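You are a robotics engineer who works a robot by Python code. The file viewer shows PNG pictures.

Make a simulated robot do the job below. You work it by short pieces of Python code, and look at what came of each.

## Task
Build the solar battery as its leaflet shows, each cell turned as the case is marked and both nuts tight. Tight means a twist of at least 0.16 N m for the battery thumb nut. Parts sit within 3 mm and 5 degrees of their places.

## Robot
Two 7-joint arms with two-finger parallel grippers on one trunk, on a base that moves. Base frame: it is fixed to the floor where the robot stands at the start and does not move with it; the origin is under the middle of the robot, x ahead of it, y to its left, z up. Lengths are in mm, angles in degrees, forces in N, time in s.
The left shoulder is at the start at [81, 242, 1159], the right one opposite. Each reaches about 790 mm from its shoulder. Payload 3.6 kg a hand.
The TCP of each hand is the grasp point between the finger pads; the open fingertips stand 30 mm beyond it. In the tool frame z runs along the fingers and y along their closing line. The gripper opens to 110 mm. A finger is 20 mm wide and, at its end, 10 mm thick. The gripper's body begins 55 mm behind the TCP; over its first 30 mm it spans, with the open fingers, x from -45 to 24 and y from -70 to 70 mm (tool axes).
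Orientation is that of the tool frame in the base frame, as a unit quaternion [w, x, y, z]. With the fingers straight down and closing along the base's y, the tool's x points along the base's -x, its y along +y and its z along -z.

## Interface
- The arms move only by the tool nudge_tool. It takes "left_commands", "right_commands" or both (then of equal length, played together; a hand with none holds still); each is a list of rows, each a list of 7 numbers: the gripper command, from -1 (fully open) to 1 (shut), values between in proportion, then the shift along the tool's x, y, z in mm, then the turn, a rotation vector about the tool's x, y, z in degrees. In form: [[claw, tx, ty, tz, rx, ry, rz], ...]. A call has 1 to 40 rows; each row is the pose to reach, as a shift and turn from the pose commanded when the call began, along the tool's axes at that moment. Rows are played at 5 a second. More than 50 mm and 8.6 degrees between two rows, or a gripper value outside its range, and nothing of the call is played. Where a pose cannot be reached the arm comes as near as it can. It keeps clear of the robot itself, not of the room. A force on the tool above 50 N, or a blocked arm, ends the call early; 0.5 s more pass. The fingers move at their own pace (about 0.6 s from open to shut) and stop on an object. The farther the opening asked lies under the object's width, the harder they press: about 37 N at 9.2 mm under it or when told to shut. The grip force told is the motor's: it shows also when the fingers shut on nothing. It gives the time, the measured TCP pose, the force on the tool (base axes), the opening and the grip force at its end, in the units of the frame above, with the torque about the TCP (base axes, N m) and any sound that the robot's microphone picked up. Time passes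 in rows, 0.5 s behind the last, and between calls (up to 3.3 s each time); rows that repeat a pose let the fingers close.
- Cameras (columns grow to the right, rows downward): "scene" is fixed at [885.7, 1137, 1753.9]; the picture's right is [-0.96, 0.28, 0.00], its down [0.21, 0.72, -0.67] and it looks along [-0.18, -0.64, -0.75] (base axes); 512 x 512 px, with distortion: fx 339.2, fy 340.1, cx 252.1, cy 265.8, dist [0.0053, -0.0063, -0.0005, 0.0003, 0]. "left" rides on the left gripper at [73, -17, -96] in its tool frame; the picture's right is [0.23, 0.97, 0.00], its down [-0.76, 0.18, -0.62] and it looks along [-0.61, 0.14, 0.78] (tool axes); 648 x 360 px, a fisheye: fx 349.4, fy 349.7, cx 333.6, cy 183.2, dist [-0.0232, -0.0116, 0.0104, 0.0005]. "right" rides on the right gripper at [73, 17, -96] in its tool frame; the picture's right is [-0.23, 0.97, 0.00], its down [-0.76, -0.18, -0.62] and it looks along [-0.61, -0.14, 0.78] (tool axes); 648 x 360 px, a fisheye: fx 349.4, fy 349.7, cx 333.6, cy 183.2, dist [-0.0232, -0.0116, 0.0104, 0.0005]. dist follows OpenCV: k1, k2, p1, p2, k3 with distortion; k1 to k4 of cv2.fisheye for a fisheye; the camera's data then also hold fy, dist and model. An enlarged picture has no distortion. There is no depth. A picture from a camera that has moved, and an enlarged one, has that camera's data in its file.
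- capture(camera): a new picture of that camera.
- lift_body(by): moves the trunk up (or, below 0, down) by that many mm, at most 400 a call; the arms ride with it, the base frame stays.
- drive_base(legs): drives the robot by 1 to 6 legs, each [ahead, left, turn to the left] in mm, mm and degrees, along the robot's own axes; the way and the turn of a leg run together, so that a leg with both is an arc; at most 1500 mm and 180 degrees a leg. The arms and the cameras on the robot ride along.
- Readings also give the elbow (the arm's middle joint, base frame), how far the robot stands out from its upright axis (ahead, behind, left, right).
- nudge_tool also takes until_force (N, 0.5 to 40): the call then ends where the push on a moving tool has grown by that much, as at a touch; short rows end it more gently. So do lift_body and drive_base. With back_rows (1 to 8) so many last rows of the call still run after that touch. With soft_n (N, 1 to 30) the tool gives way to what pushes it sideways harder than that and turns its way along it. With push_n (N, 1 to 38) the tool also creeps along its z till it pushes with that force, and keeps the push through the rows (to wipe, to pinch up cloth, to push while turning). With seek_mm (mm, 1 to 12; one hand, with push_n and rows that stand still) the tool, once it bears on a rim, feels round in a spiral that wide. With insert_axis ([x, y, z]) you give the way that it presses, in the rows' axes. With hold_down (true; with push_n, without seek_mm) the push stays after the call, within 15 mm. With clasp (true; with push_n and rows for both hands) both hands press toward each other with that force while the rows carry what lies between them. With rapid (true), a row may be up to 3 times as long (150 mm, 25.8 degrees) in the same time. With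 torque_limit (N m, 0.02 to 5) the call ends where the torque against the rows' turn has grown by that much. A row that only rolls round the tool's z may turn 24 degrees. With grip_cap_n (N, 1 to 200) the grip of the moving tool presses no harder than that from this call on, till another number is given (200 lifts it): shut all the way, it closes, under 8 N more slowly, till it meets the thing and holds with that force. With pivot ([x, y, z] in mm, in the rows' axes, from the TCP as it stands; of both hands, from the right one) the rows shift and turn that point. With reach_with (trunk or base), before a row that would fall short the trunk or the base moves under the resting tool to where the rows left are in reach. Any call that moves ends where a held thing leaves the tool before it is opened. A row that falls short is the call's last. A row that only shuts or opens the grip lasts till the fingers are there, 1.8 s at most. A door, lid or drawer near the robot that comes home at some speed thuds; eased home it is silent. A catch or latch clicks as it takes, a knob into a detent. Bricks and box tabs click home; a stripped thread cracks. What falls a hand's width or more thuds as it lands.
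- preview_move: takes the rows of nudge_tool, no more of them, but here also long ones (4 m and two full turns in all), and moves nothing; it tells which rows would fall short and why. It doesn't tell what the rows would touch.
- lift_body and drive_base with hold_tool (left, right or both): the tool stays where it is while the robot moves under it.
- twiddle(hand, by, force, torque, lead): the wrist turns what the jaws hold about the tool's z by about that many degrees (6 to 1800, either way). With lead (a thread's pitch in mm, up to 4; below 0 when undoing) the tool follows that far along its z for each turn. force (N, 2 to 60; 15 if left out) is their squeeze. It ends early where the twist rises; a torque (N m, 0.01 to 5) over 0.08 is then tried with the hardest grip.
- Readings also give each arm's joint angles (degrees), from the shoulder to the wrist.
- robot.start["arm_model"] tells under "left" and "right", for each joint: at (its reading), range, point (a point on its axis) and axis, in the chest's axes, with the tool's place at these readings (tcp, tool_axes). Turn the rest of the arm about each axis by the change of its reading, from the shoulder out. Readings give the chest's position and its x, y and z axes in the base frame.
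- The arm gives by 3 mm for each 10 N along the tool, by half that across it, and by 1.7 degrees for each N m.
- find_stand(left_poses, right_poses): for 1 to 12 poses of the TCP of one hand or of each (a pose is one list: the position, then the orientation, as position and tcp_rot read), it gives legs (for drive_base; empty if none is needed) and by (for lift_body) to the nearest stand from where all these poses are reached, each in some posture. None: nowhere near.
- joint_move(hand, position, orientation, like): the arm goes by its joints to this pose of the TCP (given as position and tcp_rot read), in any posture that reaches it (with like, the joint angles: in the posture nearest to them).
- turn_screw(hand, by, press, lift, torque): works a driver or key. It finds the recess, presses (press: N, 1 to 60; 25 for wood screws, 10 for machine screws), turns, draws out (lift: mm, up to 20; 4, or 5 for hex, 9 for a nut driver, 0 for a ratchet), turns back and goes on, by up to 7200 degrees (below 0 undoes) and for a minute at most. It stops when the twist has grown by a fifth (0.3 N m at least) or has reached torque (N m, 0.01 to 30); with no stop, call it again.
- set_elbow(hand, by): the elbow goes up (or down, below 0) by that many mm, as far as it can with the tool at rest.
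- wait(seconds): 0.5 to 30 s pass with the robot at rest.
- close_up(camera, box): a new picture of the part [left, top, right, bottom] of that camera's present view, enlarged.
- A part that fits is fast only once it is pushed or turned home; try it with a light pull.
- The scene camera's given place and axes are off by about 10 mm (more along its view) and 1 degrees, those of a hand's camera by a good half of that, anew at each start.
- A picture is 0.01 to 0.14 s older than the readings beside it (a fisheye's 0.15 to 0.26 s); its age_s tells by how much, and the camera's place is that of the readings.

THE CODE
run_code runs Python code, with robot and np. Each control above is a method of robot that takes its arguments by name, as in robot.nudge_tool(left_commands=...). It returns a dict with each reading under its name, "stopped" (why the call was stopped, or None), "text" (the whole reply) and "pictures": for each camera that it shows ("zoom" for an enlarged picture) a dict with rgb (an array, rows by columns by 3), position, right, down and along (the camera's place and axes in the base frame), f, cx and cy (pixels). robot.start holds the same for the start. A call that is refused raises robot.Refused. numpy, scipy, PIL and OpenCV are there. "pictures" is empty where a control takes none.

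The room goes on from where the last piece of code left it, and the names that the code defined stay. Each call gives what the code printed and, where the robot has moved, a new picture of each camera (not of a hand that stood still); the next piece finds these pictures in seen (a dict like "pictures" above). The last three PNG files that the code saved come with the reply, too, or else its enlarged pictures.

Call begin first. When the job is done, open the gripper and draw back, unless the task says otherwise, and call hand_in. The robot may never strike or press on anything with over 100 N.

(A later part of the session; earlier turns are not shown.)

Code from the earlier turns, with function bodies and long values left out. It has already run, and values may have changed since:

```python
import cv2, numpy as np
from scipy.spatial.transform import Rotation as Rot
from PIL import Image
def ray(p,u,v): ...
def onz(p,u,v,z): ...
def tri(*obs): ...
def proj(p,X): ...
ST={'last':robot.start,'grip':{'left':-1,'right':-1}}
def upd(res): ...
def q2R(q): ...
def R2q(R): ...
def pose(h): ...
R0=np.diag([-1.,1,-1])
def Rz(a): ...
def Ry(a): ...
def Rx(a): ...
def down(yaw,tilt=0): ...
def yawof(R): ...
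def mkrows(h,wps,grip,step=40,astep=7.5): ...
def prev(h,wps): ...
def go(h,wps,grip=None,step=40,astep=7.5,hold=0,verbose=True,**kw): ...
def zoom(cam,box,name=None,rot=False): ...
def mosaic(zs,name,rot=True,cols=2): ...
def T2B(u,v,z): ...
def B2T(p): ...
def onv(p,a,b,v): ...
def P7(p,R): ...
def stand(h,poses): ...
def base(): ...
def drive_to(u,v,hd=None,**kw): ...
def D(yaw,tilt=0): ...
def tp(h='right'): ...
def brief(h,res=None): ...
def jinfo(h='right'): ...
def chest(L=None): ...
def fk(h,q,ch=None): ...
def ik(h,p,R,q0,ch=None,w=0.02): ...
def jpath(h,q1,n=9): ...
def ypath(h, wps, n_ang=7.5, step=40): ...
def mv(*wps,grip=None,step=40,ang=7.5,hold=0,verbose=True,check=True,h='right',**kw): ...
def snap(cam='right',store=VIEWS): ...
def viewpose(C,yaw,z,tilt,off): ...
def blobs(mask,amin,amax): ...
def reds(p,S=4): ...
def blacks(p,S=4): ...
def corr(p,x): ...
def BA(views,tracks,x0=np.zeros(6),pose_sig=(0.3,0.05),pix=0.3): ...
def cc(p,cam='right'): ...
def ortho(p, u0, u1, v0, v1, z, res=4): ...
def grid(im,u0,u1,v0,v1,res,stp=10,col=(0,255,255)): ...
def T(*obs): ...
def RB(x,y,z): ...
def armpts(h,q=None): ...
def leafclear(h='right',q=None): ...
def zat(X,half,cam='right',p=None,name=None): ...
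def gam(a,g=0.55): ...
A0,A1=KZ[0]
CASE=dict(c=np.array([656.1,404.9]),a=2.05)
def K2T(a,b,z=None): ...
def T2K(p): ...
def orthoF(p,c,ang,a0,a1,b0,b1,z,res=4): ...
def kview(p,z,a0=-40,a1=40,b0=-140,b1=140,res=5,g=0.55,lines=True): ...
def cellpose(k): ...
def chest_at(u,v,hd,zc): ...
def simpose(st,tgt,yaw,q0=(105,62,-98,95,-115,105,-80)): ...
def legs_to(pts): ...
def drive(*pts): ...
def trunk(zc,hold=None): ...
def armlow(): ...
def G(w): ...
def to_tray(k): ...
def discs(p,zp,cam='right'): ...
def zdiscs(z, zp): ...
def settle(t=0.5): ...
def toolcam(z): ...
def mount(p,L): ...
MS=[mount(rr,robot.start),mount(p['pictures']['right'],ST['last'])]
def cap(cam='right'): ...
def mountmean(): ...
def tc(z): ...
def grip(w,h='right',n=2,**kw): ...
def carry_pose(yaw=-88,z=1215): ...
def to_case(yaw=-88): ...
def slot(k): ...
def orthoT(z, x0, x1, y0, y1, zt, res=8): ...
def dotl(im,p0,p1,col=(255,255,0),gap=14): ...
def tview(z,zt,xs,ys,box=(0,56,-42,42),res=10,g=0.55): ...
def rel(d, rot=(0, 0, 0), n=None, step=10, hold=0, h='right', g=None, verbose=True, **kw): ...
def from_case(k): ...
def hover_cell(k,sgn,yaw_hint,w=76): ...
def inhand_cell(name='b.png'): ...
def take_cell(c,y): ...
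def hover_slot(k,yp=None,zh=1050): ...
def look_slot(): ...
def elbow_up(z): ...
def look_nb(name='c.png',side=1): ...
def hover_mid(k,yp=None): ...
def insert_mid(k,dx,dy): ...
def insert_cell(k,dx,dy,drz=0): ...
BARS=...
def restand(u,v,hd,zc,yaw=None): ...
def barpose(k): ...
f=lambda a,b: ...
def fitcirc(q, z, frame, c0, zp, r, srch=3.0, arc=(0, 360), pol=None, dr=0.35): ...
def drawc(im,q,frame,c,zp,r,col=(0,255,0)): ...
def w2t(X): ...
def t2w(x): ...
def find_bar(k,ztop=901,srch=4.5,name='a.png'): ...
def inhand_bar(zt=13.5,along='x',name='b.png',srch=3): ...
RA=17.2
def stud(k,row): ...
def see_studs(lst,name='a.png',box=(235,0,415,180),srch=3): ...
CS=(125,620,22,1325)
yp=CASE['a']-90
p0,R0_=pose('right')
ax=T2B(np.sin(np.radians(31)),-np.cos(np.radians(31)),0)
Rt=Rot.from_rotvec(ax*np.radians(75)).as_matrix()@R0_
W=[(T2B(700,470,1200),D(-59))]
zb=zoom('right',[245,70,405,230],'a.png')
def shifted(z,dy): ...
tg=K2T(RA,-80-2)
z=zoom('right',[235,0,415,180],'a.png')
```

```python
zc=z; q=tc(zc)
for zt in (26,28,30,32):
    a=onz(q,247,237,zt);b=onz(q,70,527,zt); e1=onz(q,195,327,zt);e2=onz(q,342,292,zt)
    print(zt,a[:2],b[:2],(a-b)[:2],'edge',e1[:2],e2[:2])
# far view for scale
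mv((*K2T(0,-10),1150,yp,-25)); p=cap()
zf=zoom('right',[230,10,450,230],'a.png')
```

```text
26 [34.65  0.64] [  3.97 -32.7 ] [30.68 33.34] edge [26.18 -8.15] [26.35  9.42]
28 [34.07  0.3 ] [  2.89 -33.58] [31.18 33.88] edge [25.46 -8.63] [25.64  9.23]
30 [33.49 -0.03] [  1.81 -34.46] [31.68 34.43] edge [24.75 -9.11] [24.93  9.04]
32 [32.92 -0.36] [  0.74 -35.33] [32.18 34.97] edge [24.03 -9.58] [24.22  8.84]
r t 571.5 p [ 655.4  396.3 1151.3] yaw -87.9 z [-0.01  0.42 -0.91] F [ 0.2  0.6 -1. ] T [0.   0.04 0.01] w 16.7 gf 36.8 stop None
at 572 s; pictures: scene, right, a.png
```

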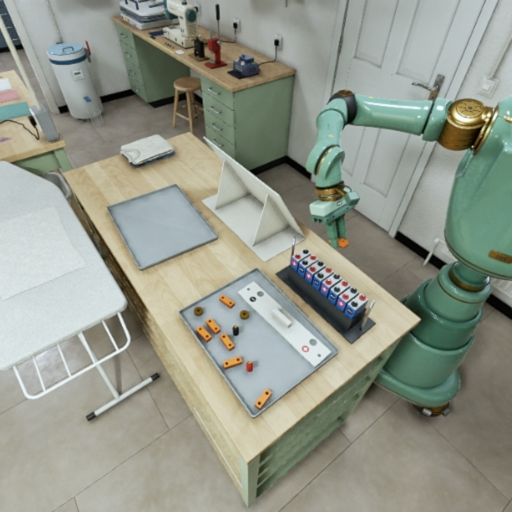

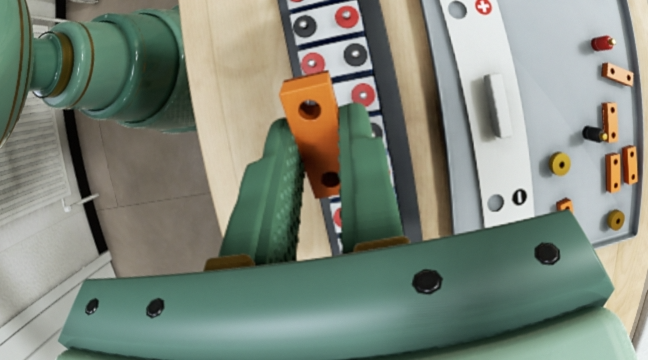

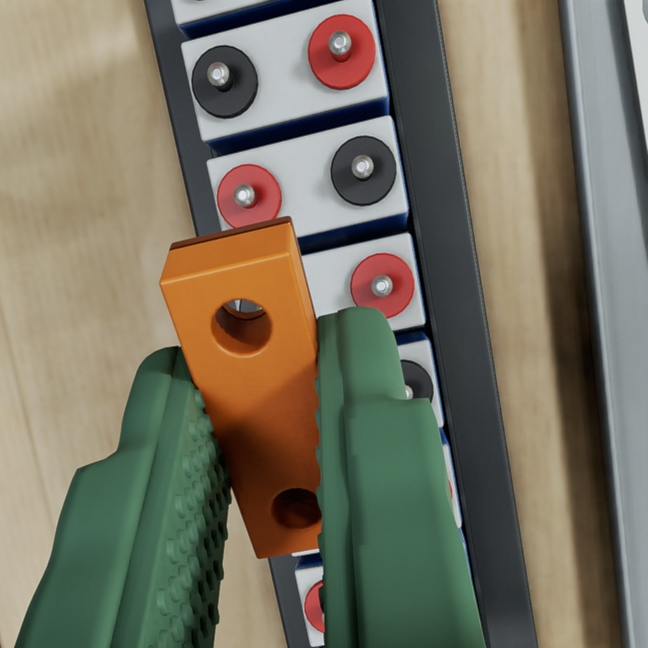

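```python
HS=33.2
def inhand_bar(zt=17.0,along='x',name='b.png',srch=3.5):
    p=cap(); brief('right'); z=zoom('right',[245,70,405,230]); q=tc(z); im=z['rgb'].copy(); H=[]
    for s_ in (HS/2,-HS/2):
        x=(s_,0) if along=='x' else (0,s_)
        cc_,r_,sc=fitcirc(q,z,'t',x,zt,4.35,srch,pol=1); drawc(im,q,'t',cc_,zt,r_); H.append(np.r_[cc_,zt])
    sp=np.linalg.norm(H[0]-H[1])
    print('held',H,'spacing seen %.2f'%sp,'centre',(H[0]+H[1])/2); Image.fromarray(im).save(name); return (H[0]+H[1])/2
ZTIP=1002.7
tg=K2T(RA,-96)
mv((*tg,1120,yp,0),(*tg,1066,yp))
hc=inhand_bar()
S_=see_studs([(7,1),(7,-1),(6,1)])
d=S_[0]-np.array([16,0])-hc[:2]; print(d)
rel((d[0],d[1],29),step=12)
S_=see_studs([(7,-1),(6,-1),(6,1)],name='c.png',box=(205,0,385,180))
```

```text
r t 573.5 p [ 676.9  306.8 1065.6] yaw -87.8 z [ 0. -0. -1.] F [-0.1 -0.1 -0.3] T [-0.01 -0.02  0.  ] w 16.7 gf 37.0 stop None
r t 574.0 p [ 676.8  305.7 1066.6] yaw -87.8 z [ 0. -0. -1.] F [0.1 0.4 0.2] T [0.01 0.02 0.02] w 16.7 gf 36.6 stop None
held [array([16.18, -0.06, 17.  ]), array([-17.02,   0.08,  17.  ])] spacing seen 33.20 centre [-0.42  0.01 17.  ]
r t 574.5 p [ 676.6  305.6 1066.7] yaw -87.8 z [ 0. -0. -1.] F [ 0.4 -0.7 -0.4] T [ 0.01 -0.   -0.01] w 16.7 gf 37.2 stop None
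stud 7 1 [19.21 -0.7 ] vs model [-0.76 -0.9 ] r 3.00 sc 12.7 zt 64.0
stud 7 -1 [ 19.76 -35.32] vs model [-0.28 -1.12] r 2.82 sc 6.5 zt 63.9
[ 3.63 -0.71]
r t 575.5 p [ 676.1  310.6 1037.5] yaw -87.8 z [ 0. -0. -1.] F [ 0.1  0.1 -0.1] T [-0.03 -0.05 -0.01] w 16.7 gf 37.3 stop None
r t 576.0 p [ 676.   310.4 1037.8] yaw -87.8 z [ 0. -0. -1.] F [ 0.5 -0.1 -1.3] T [ 0.02  0.02 -0.01] w 16.7 gf 37.0 stop None
stud 7 -1 [ 15.56 -33.75] vs model [0.38 0.  ] r 3.00 sc 8.0 zt 35.0
stud 6 -1 [ 47.48 -33.3 ] vs model [0.3  0.38] r 2.91 sc 9.5 zt 35.0
stud 6 1 [47.51  1.42] vs model [0.4 0.7] r 2.82 sc 5.8 zt 35.0
at 576 s; pictures: scene, right, b.png, a.png, c.png
```

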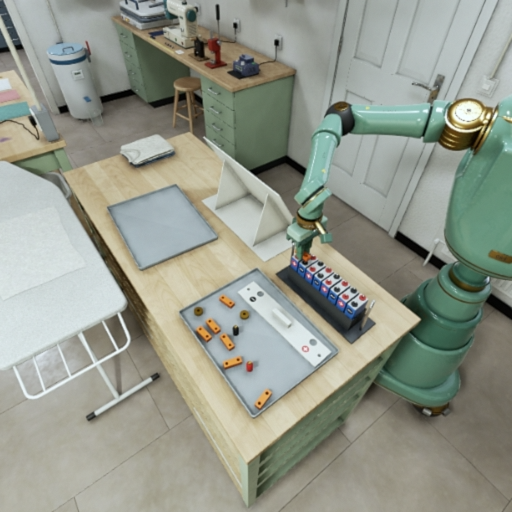

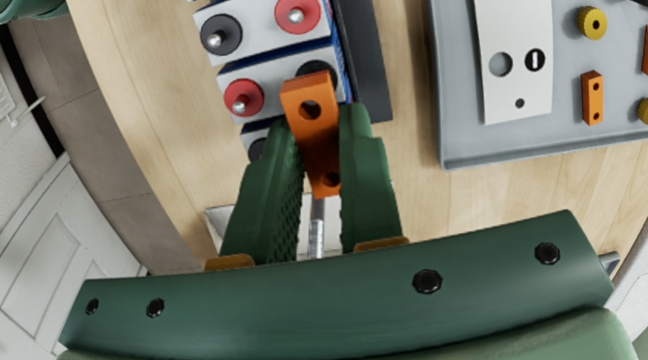

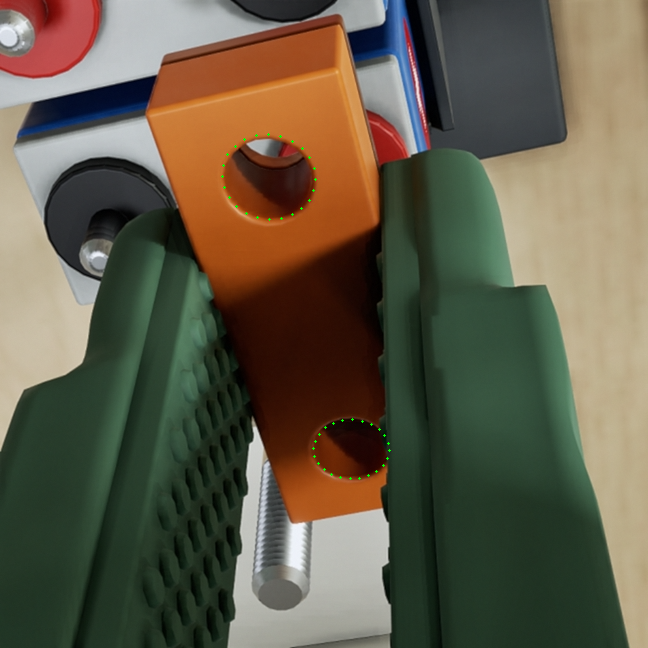

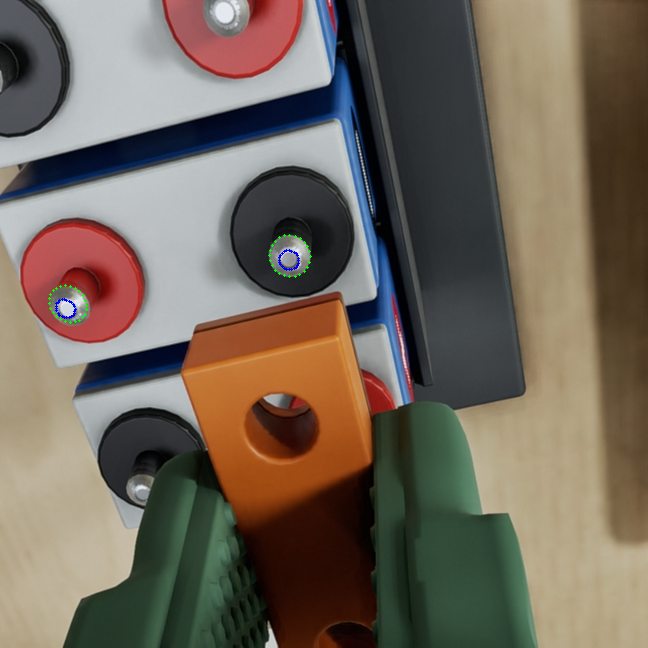

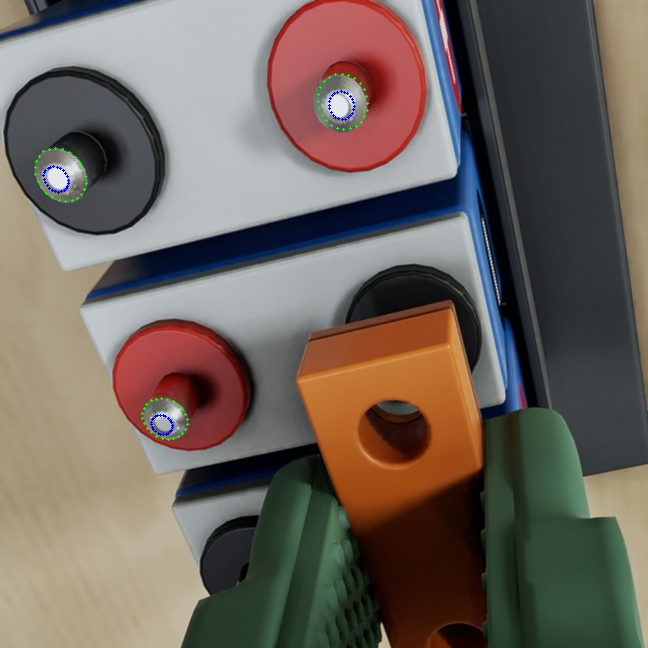

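```python
rel((-0.5,0.75,0))
res=rel((0,0,21),step=1.2,until_force=6); settle(); brief('right')
z=zoom('right',[245,50,405,210],'a.png')
```

```text
r t 576.6 p [ 676.5  309.4 1039. ] yaw -87.8 z [ 0. -0. -1.] F [0.7 0.5 0.4] T [0.03 0.01 0.  ] w 16.7 gf 36.1 stop None
r t 580.6 p [ 676.7  309.6 1022.8] yaw -87.8 z [ 0. -0. -1.] F [-0.4 -0.6  1.1] T [0.02 0.02 0.03] w 16.7 gf 36.7 stop stopped in row 17 (right hand): the force on the tool changed by as much as was asked; the commanded pose now lies on the row's line, as far along as the tool got
r t 581.1 p [ 676.7  309.7 1022.7] yaw -87.8 z [ 0. -0. -1.] F [ 0.1 -0.6  2.5] T [ 0.04  0.03 -0.03] w 16.7 gf 37.0 stop None
at 581 s; pictures: scene, right, a.png
```

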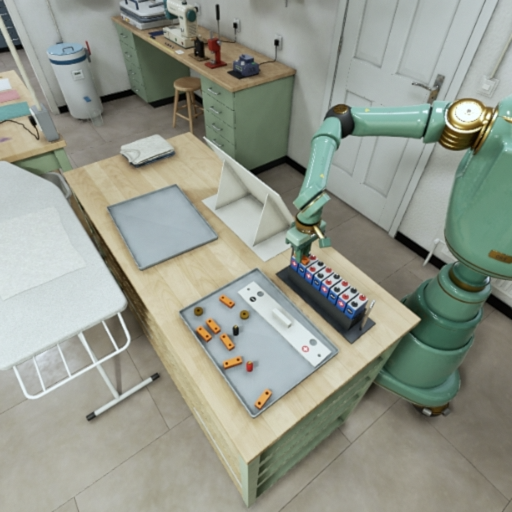

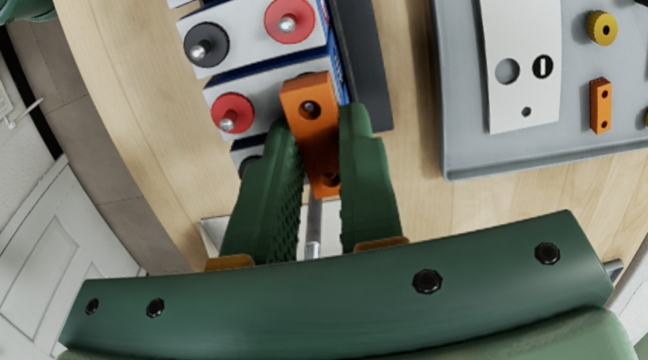

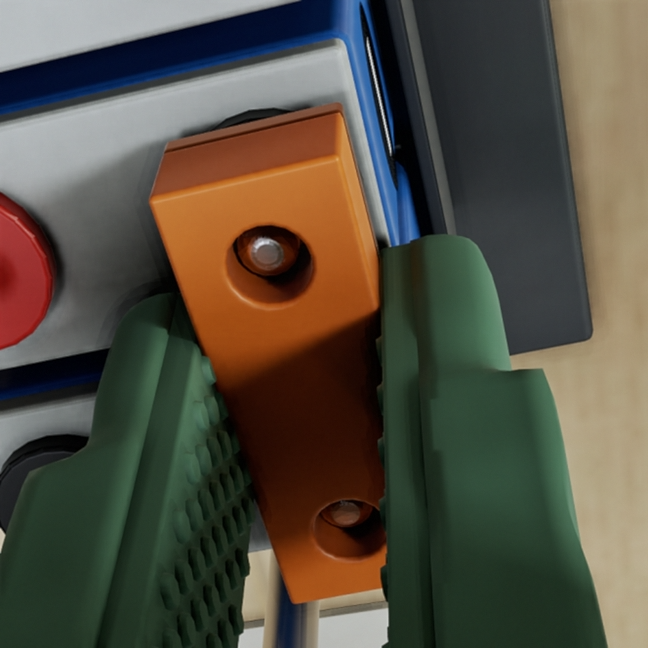

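```python
rel((0,0,3.5),step=1.2,hold=2); rel((0,0,-3.3))
grip(24); rel((0,0,-45),step=15); p=cap()
z=zoom('right',[235,20,415,200],'a.png')
z=zat((*K2T(RA,-96),1000),43,cam='scene',name='b.png')
```

```text
r t 582.2 p [ 676.6  309.7 1022.7] yaw -87.8 z [ 0.    0.01 -1.  ] F [ 0.4 -0.3  7.7] T [0.1  0.06 0.  ] w 16.7 gf 37.3 stop None
r t 582.8 p [ 676.5  309.5 1022.7] yaw -87.8 z [ 0.  0. -1.] F [0.2 0.6 1.3] T [ 0.03  0.01 -0.02] w 16.7 gf 37.3 stop None
r t 583.5 p [ 676.2  309.4 1022.7] yaw -87.8 z [ 0.  0. -1.] F [-0.2 -1.   0.1] T [ 0.03  0.01 -0.01] w 24.0 gf 0.1 stop None
r t 584.6 p [ 676.8  310.4 1067.3] yaw -87.8 z [ 0.  0. -1.] F [0.3 0.6 0. ] T [-0.01  0.01  0.  ] w 24.0 gf 0.0 stop None
at 585 s; pictures: scene, right, a.png, b.png
```

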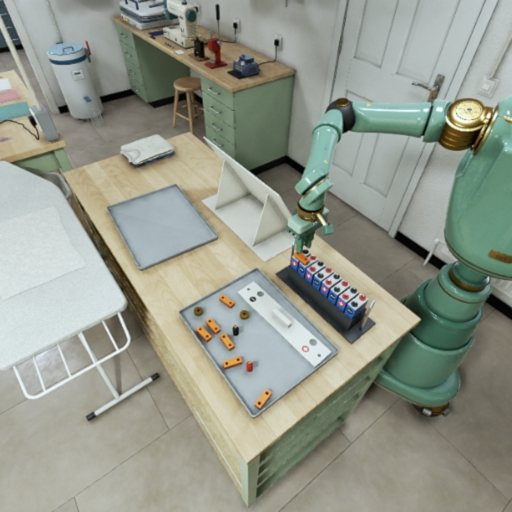

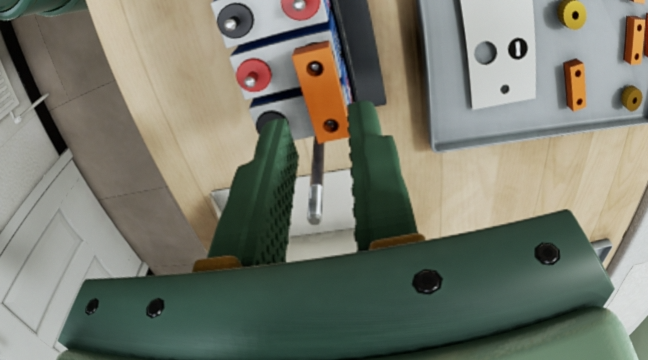

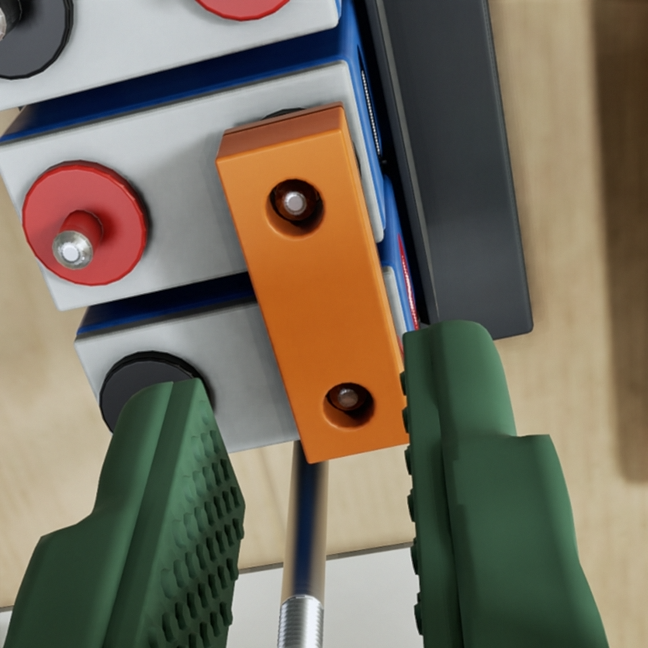

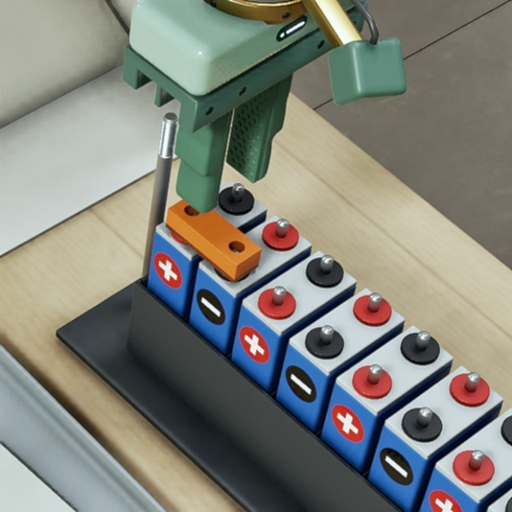

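```python
zz=zoom('right',[235,20,415,200]); q=tc(zz)
def onx(q,u,v,x):
    o,d=ray(q,u,v); return o+d*(x-o[0])/d[0]
for uv in [(405,333),(441,322),(485,328),(503,370),(517,436),(549,436),(565,520),(590,640)]: print(uv,onx(q,*uv,10))
restand(195,470,70,1260,yaw=-90)
mv((990,400,1100,-90,0)); jinfo(); print(leafclear())
FV=[]
for w in [(975,330,1030,-77,-15),(975,500,1030,-77,-15)]:
    mv(w); jinfo(); print(leafclear()); p=cap()
    FV.append([zoom('right',b) for b in ([215,0,455,240],)][0])
box=(900,1070,180,400)
ims=[grid(ortho(cc(FV[0]),900,1070,200,420,897.5,4),900,1070,200,420,4,10),grid(ortho(cc(FV[1]),900,1070,380,600,897.5,4),900,1070,380,600,4,10)]
Image.fromarray(np.hstack(ims[::-1])).save('a.png')
```

```text
(405, 333) [10.   13.23 27.74]
(441, 322) [10.   17.66 28.64]
(485, 328) [10.   22.62 24.7 ]
(503, 370) [10.   23.63 13.93]
(517, 436) [10.   23.62  0.09]
(549, 436) [10.   26.64 -1.04]
(565, 520) [ 10.    26.17 -15.18]
(590, 640) [ 10.    25.8  -31.14]
base [193.2 470.5  70.3]
r t 599.3 p [ 750.   492.3 1138.2] yaw -90.2 z [ 0. -0. -1.] F [-0.8 -0.5  0.2] T [-0.01  0.    0.02] w 24.0 gf 0.0 stop None
  joints [76.7, 122.4, -65.7, 126.7, -113.3, 111.2, -49.1] elbow [ 657.  220. 1314.] chest [ 207.  502. 1261.] None
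r t 601.2 p [ 989.6  400.6 1099.7] yaw -90.4 z [-0. -0. -1.] F [-0.7  0.1  0. ] T [-0.01  0.03  0.  ] w 24.0 gf 0.0 stop None
  joints [62.9, 104.2, -65.6, 58.5, -113.9, 107.0, -97.8] elbow [ 719.  301. 1294.] chest [ 207.  502. 1259.] [270.0, -70.0]
(192, 102)
r t 602.2 p [ 977.2  329.9 1029.3] yaw -76.4 z [-0.06  0.26 -0.96] F [-0.2 -0.2  0.4] T [ 0.03 -0.01 -0.02] w 24.0 gf 0.0 stop None
  joints [78.4, 108.2, -98.1, 48.3, -81.9, 93.2, -127.5] elbow [ 708.  271. 1277.] chest [ 207.  502. 1259.] [300.0, -40.0]
(156, 102)
r t 604.1 p [ 973.4  499.4 1030.4] yaw -77.2 z [-0.05  0.25 -0.97] F [-0.  -1.2  1.1] T [0.   0.03 0.  ] w 24.0 gf 0.0 stop None
  joints [76.3, 98.4, -85.7, 62.3, -91.9, 87.3, -98.6] elbow [ 731.  320. 1269.] chest [ 207.  501. 1260.] [270.0, -70.0]
(189, 103)
at 605 s; pictures: scene, right, left, a.png
```

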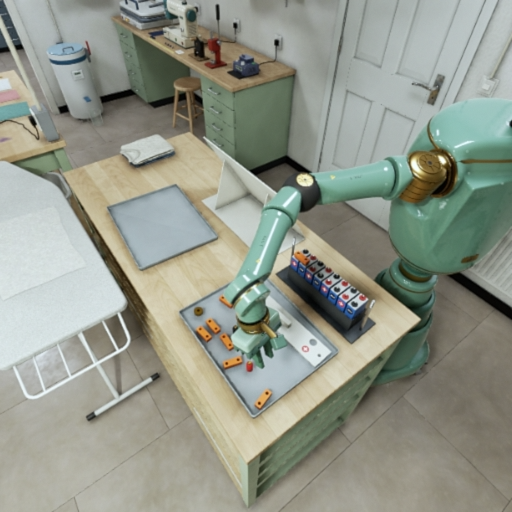

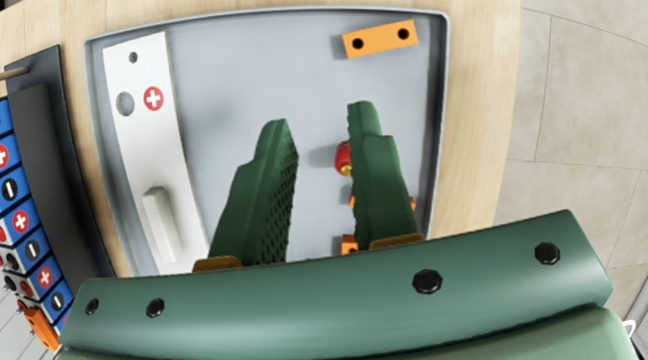

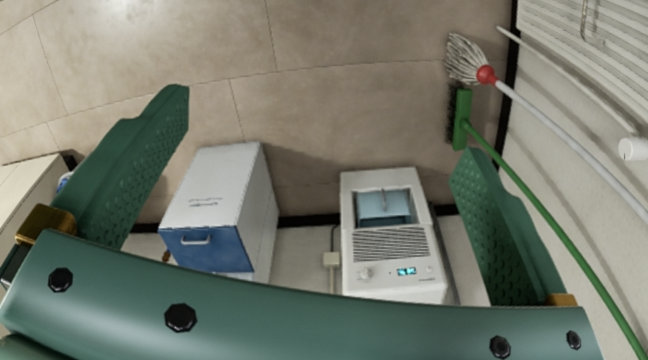

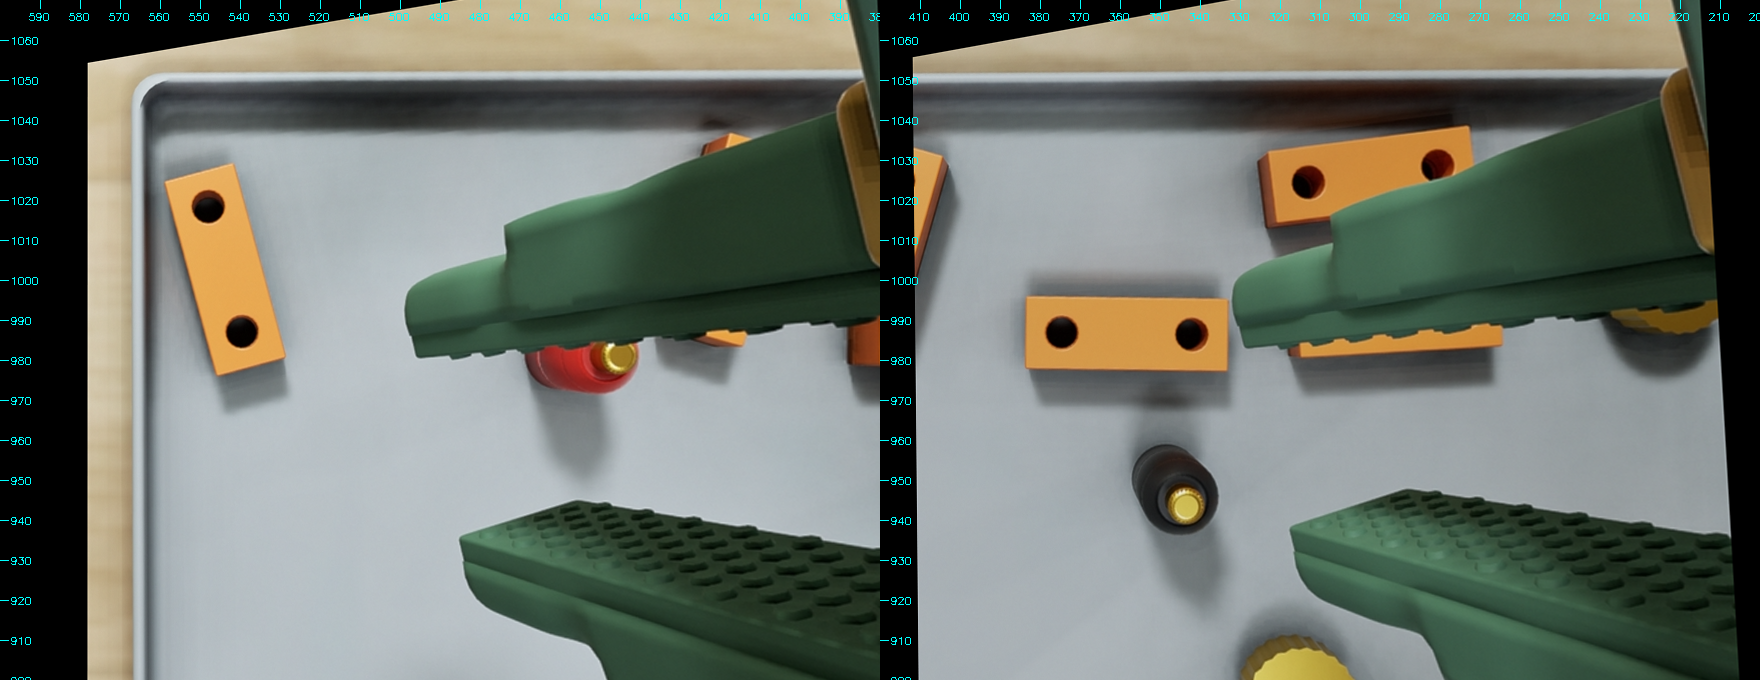

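```python
ZBT=897.3; ZG=915.0
BARS.update({7:((987.3,539.5),(1018.6,548.0)),5:((1024.7,313),(1029.3,280.5)),3:((987,374.5),(986.6,342)),4:((991.5,305.5),(993.5,272.5))})
def find_bar(k,srch=4.5,name='a.png'):
    p=cap(); c,ph=barpose(k); z=zat((*c,ZBT),65,p=p); q=tc(z); im=z['rgb'].copy(); H=[]
    for h_ in BARS[k]:
        x=w2t((*h_,ZBT)); cc_,r_,sc=fitcirc(q,z,'t',x,x[2],4.3,srch,pol=1); drawc(im,q,'t',cc_,x[2],r_); H.append(np.r_[cc_,x[2]]); print('hole',H[-1],round(r_,2),round(sc,1))
    Image.fromarray(im).save(name); print('spacing',np.linalg.norm(H[0]-H[1]))
    assert abs(np.linalg.norm(H[0]-H[1])-33)<1.3
    BARS[k]=tuple(t2w(h_)[:2] for h_ in H); return H
def hover_bar(k,mode,yaw_hint,w,off=(0,0)):
    c,ph=barpose(k); y=ph+(0 if mode=='w' else 90); y+=180*round((yaw_hint-y)/180)
    cc_=c-(Rz(y)@R0@np.r_[off,0])[:2]
    p0=tp()[0]
    mv((*cc_,max(1030,min(p0[2],1100)),y),(*cc_,972,y),grip=G(w),verbose=False); jinfo(); print('clear',leafclear())
    H=find_bar(k); m=(H[0]+H[1])/2; d=H[0]-H[1]
    a=np.degrees(np.arctan2(d[1],d[0]))-(0 if mode=='w' else 90); a=(a+90)%180-90
    print('centre',m,'turn',a); rel((m[0]-off[0],m[1]-off[1],0),(0,0,a)); ST['yaw']-=a
def take_bar(mode,wexp):
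    settle(); z0=tp()[0][2]
    res=rel((0,0,z0-933),step=10,until_force=4,verbose=False); assert not res['stopped'],'touch high'
    res=rel((0,0,933-ZG),step=2,until_force=4); 
    if res['stopped']:
        assert tp()[0][2]<ZG+2,'touch before the floor'
        rel((0,0,-1.2),verbose=False)
    jinfo(); print('clear',leafclear())
    r_=grip(wexp-12,n=3); assert abs(r_['right_gripper_width']-wexp)<2.5
    rel((0,0,-50),step=14)
hover_bar(7,'e',-75,57,off=(4,0))
p=cap(); z=zoom('right',[235,0,415,180],'b.png')
```

```text
joints [69.0, 78.6, -78.8, 41.8, -109.8, 91.8, -100.4] elbow [ 752.  417. 1224.] chest [ 208.  502. 1260.] [270.0, -70.0]
clear (255, 69)
hole [  5.13 -16.12  73.94] 4.17 9.9
hole [ 5.17 16.31 73.8 ] 4.17 13.7
spacing 32.43362452764113
centre [ 5.15  0.09 73.87] turn -0.06420873828528784
r t 606.9 p [1003.8  541.2  971. ] yaw -74.9 z [-0.   -0.01 -1.  ] F [0.2 0.2 0. ] T [-0.01  0.    0.01] w 56.7 gf 0.1 stop None
at 607 s; pictures: scene, right, a.png, b.png
```

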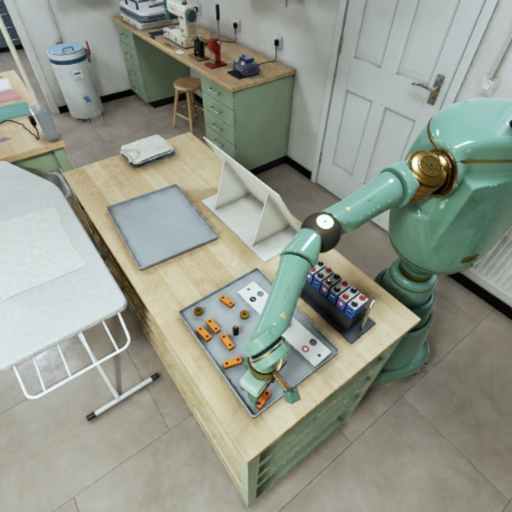

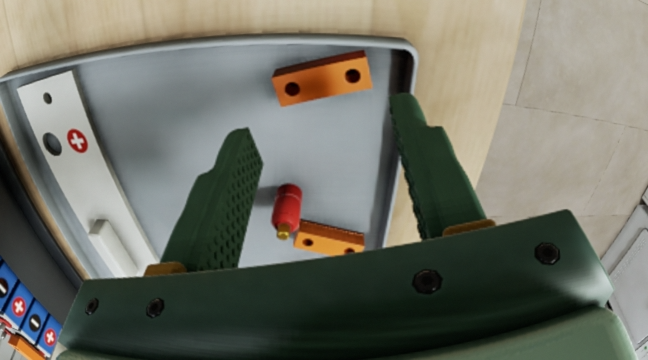

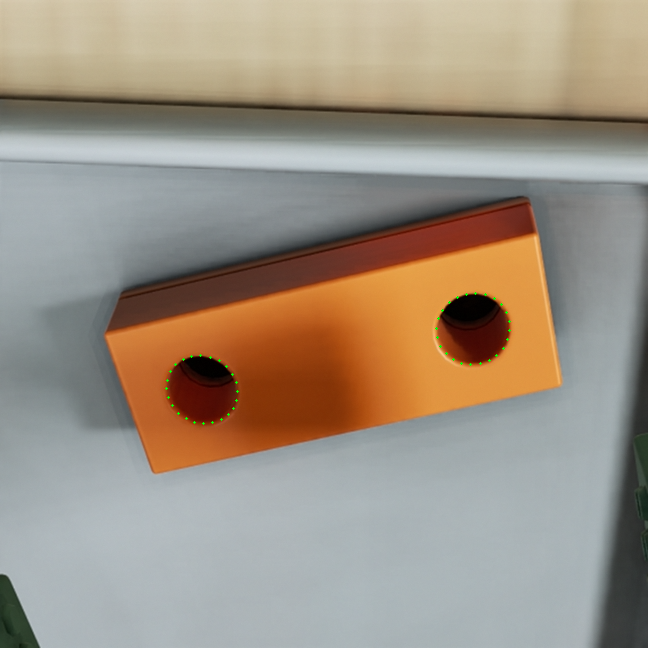

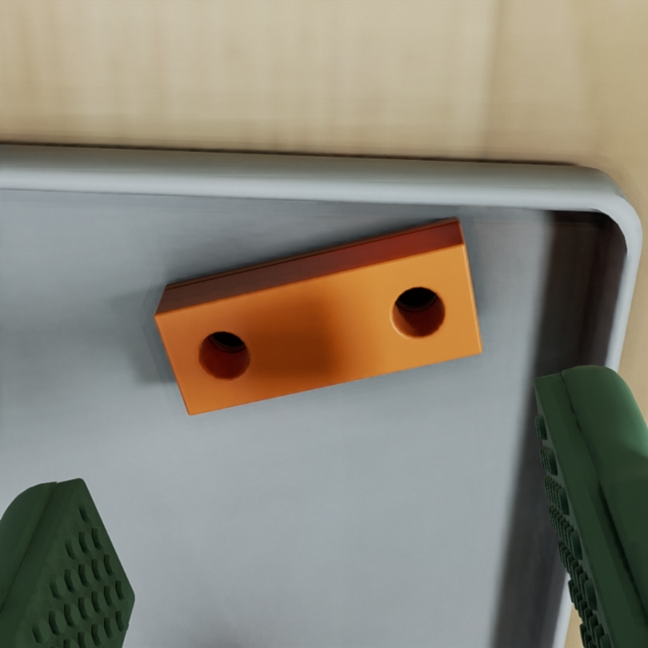

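```python
def footprint(z,w,zp=ZBT,name='b.png',box=(-35,35,-55,55),res=7):
    x0,x1,y0,y1=box; zt=tp()[0][2]-zp; im=gam(orthoT(z,*box,zt,res),0.8)
    for s_ in (1,-1):
        a=(int((s_*w/2-y0)*res),int((x1-10)*res)); b=(int((s_*(w/2+11.6)-y0)*res),int((x1+10)*res)); cv2.rectangle(im,a,b,(255,0,255),1)
    Image.fromarray(im).save(name)
footprint(z,57)
```

```text
at 607 s; pictures: b.png
```

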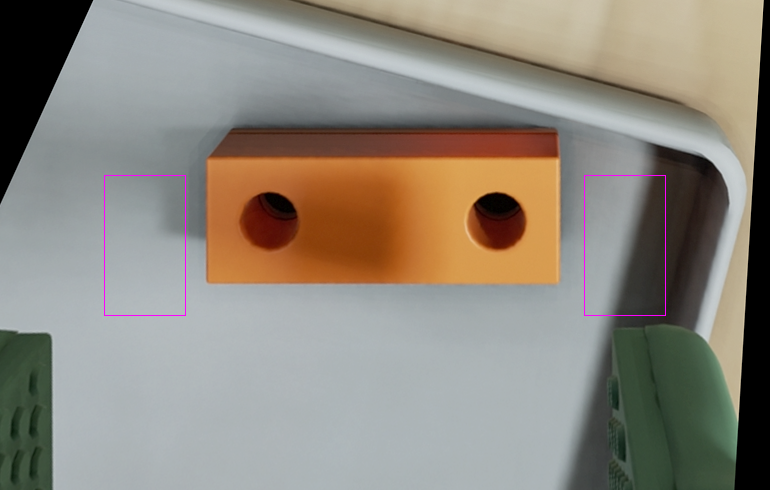

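```python
take_bar('e',49.5)
def held_end(x0=0,zt=17.0,name='b.png'):
    p=cap(); brief('right'); z=zoom('right',[235,50,415,230]); q=tc(z); im=z['rgb'].copy(); H=[]
    for s_ in (16.2,-16.2):
        cc_,r_,sc=fitcirc(q,z,'t',(x0,s_),zt,4.3,3.5,pol=1); drawc(im,q,'t',cc_,zt,r_); H.append(np.r_[cc_,zt])
    print('held',H,'spacing %.2f'%np.linalg.norm(H[0]-H[1]),'centre',(H[0]+H[1])/2); Image.fromarray(im).save(name); return H
HH=held_end(4)
restand(*CS,yaw=-178)
yb=CASE['a']-180
tg=K2T(RA-4,96)
mv((*tg,1120,yb),(*tg,1068,yb)); jinfo()
S_=see_studs([(1,1),(2,1)])
```

```text
r t 612.0 p [1004.6  542.6  915.9] yaw -74.9 z [-0. -0. -1.] F [ 0.4 -0.   0.6] T [-0.02 -0.02  0.01] w 56.7 gf 0.0 stop None
  joints [61.4, 71.4, -77.7, 31.0, -102.4, 84.4, -102.9] elbow [ 747.  446. 1192.] chest [ 207.  502. 1260.] [270.0, -70.0]
clear (270, 38)
r t 613.0 p [1004.6  542.4  915.9] yaw -74.9 z [-0.   -0.01 -1.  ] F [ 0.2 -0.9  0.2] T [0.02 0.02 0.02] w 48.8 gf 37.6 stop None
r t 614.3 p [1005.   541.4  965.9] yaw -74.9 z [-0.   -0.01 -1.  ] F [ 0.1 -1.1 -0.9] T [ 0.01 -0.   -0.02] w 48.8 gf 37.0 stop None
r t 614.8 p [1004.6  541.9  965.7] yaw -74.9 z [-0.   -0.01 -1.  ] F [ 0.4 -0.8 -0.3] T [ 0.01 -0.04  0.01] w 48.8 gf 37.1 stop None
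held [array([ 3.  , 16.02, 17.  ]), array([  3.28, -16.18,  17.  ])] spacing 32.20 centre [ 3.14 -0.08 17.  ]
base [123.8 621.4  21.8]
r t 631.1 p [ 749.9  488.2 1139. ] yaw -178.3 z [-0.    0.01 -1.  ] F [ 0.4 -0.4  0.7] T [ 0.02  0.02 -0.03] w 48.8 gf 37.0 stop None
  joints [99.1, 50.5, -99.6, 78.1, -117.2, 103.5, 15.0] elbow [ 539.  287. 1347.] chest [ 144.  628. 1329.] None
r t 632.6 p [ 666.3  500.3 1069.6] yaw -178.0 z [ 0.  0. -1.] F [0.4 0.2 0.6] T [-0.03  0.01  0.01] w 48.8 gf 37.1 stop None
  joints [90.0, 57.4, -98.6, 100.7, -122.3, 94.8, 35.1] elbow [ 521.  255. 1312.] chest [ 144.  628. 1329.] [160.0, -210.0]
r t 633.1 p [ 665.6  500.1 1068.7] yaw -178.0 z [ 0.  0. -1.] F [0.3 0.3 0.2] T [ 0.01 -0.01  0.01] w 48.8 gf 36.8 stop None
stud 1 1 [  3.51 -16.96] vs model [-0.76 -0.  ] r 3.00 sc 11.9 zt 66.0
stud 2 1 [ 4.01 14.8 ] vs model [-0.28 -0.24] r 2.82 sc 6.3 zt 66.0
at 633 s; pictures: scene, right, left, b.png, a.png
```

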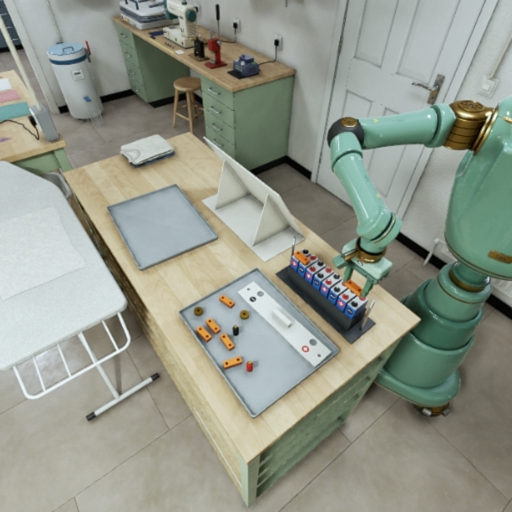

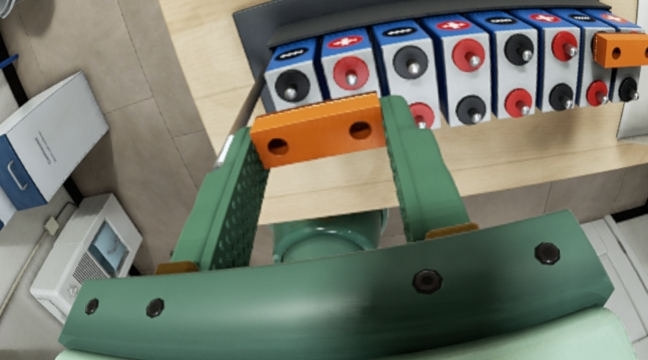

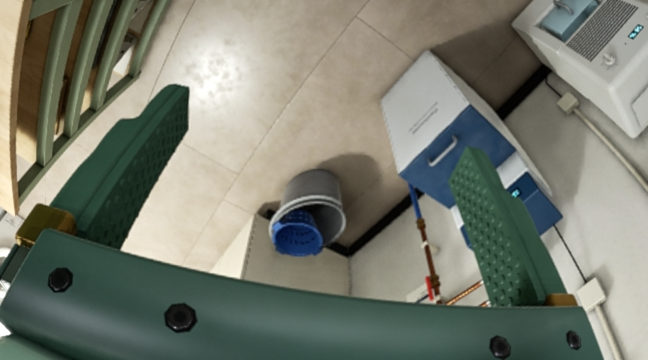

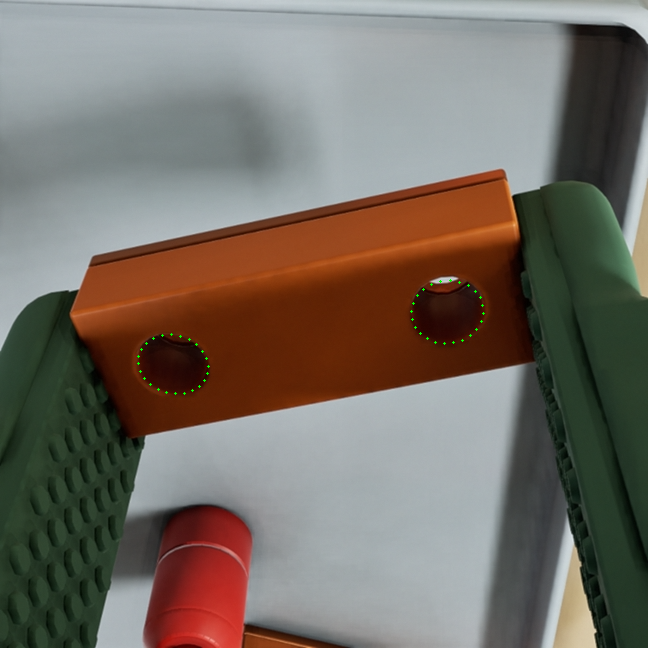

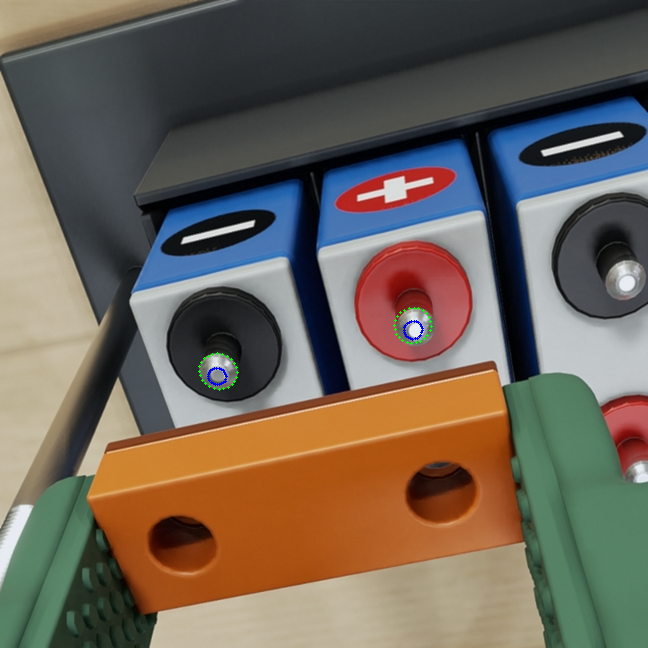

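```python
def seat_bar(dx,dy,rz=0,open_w=24,zseat=1023):
    settle(); z0=tp()[0][2]
    rel((dx,dy,z0-1039),(0,0,rz),step=12)
    res=rel((0,0,22),step=1.2,until_force=6); settle(); brief('right')
    assert res['stopped'] and tp()[0][2]<zseat+3,'not seated'
    rel((0,0,3.2),step=1.2,hold=2); rel((0,0,-3.0),verbose=False)
    grip(open_w); rel((0,0,-45),step=15); cap()
    return zoom('right',[235,20,415,200],'d.png')
zz=zoom('right',[235,0,415,180]); q=tc(zz)
print([onz(q,*uv,31) for uv in ((106,446),(495,363))])
z=seat_bar(3.76-2.8,-1.0,-1.0,open_w=56,zseat=1024)
```

```text
[array([ 11.83, -25.72,  31.  ]), array([11.8 , 25.19, 31.  ])]
r t 634.6 p [ 668.2  501.3 1038.7] yaw -176.9 z [-0.  0. -1.] F [-0.1 -0.3 -1. ] T [ 0.02 -0.01  0.  ] w 48.8 gf 36.8 stop None
r t 638.5 p [ 667.4  501.5 1022.7] yaw -176.9 z [-0.  0. -1.] F [-0.4 -0.2  0.9] T [0.04 0.01 0.  ] w 48.8 gf 36.4 stop stopped in row 17 (right hand): the force on the tool changed by as much as was asked; the commanded pose now lies on the row's line, as far along as the tool got
r t 639.0 p [ 667.5  501.5 1022.7] yaw -176.9 z [-0.  0. -1.] F [-1.3 -0.6  0.9] T [ 0.01  0.01 -0.04] w 48.8 gf 37.2 stop None
r t 640.0 p [ 667.3  501.3 1022.6] yaw -176.9 z [ 0.  0. -1.] F [-0.5  0.9  7.1] T [-0.01  0.06 -0.04] w 48.8 gf 36.8 stop None
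r t 641.3 p [ 665.5  502.8 1022. ] yaw -176.9 z [ 0.  0. -1.] F [-0.3  0.4  0.3] T [-0.01 -0.01 -0.02] w 55.7 gf 0.2 stop None
r t 642.3 p [ 667.8  501.7 1067.5] yaw -176.9 z [ 0.  0. -1.] F [ 0.6  0.1 -0.8] T [0.   0.   0.02] w 55.7 gf 0.1 stop None
at 643 s; pictures: scene, right, d.png
```

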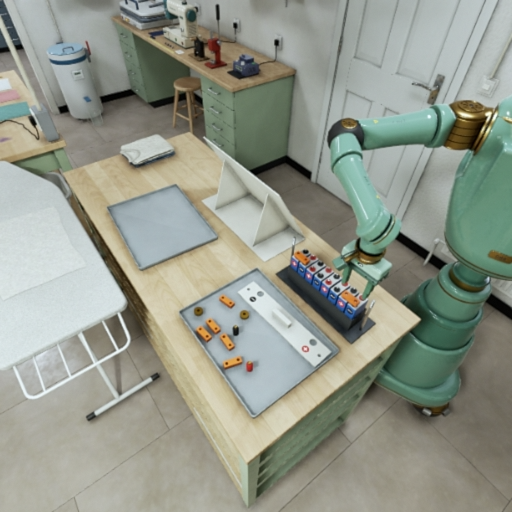

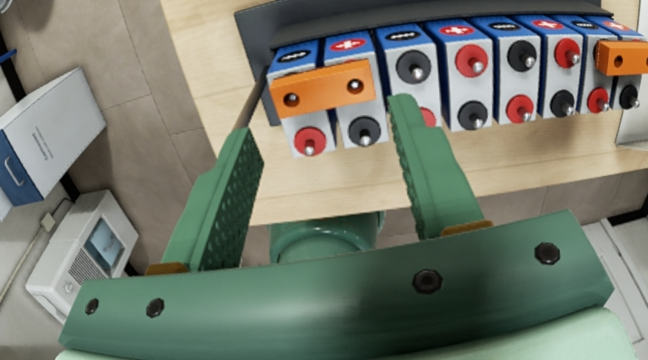

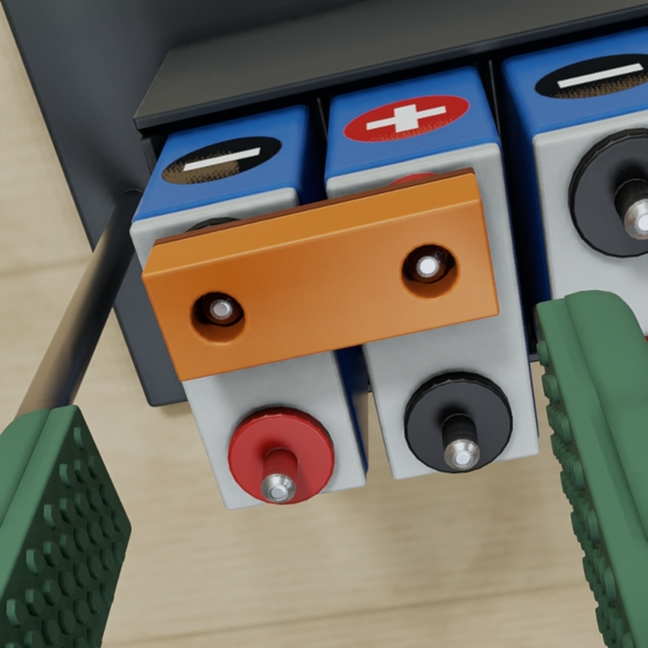

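```python
restand(197,460,72,1245,yaw=-180)
hover_bar(6,'w',-194,28)
p=cap(); z=zoom('right',[225,0,425,200]); footprint(z,28,box=(-45,35,-55,55))
```

```text
base [201.4 461.1  72.1]
r t 657.3 p [ 749.5  491.4 1140.6] yaw 179.7 z [ 0.  0. -1.] F [-0.2  0.2  0.2] T [-0.01  0.01  0.  ] w 55.7 gf 0.0 stop None
  joints [101.3, 120.6, -74.0, 127.9, -131.9, 138.2, 28.5] elbow [ 676.  225. 1237.] chest [ 214.  496. 1245.] None
  joints [93.4, 97.7, -108.1, 50.8, -102.6, 88.8, 11.9] elbow [ 741.  332. 1232.] chest [ 214.  496. 1244.] [160.0, -180.0]
clear (188, 79)
hole [-18.02  -2.4   75.3 ] 4.17 12.3
hole [14.52 -1.45 75.3 ] 4.17 12.6
spacing 32.549401388695784
centre [-1.75 -1.92 75.3 ] turn 1.669485177232815
r t 661.2 p [1009.4  419.8  971.9] yaw 164.1 z [ 0. -0. -1.] F [ 0.2 -0.2  0.3] T [-0.01  0.    0.01] w 27.8 gf 0.0 stop None
at 662 s; pictures: scene, right, left, a.png, b.png
```

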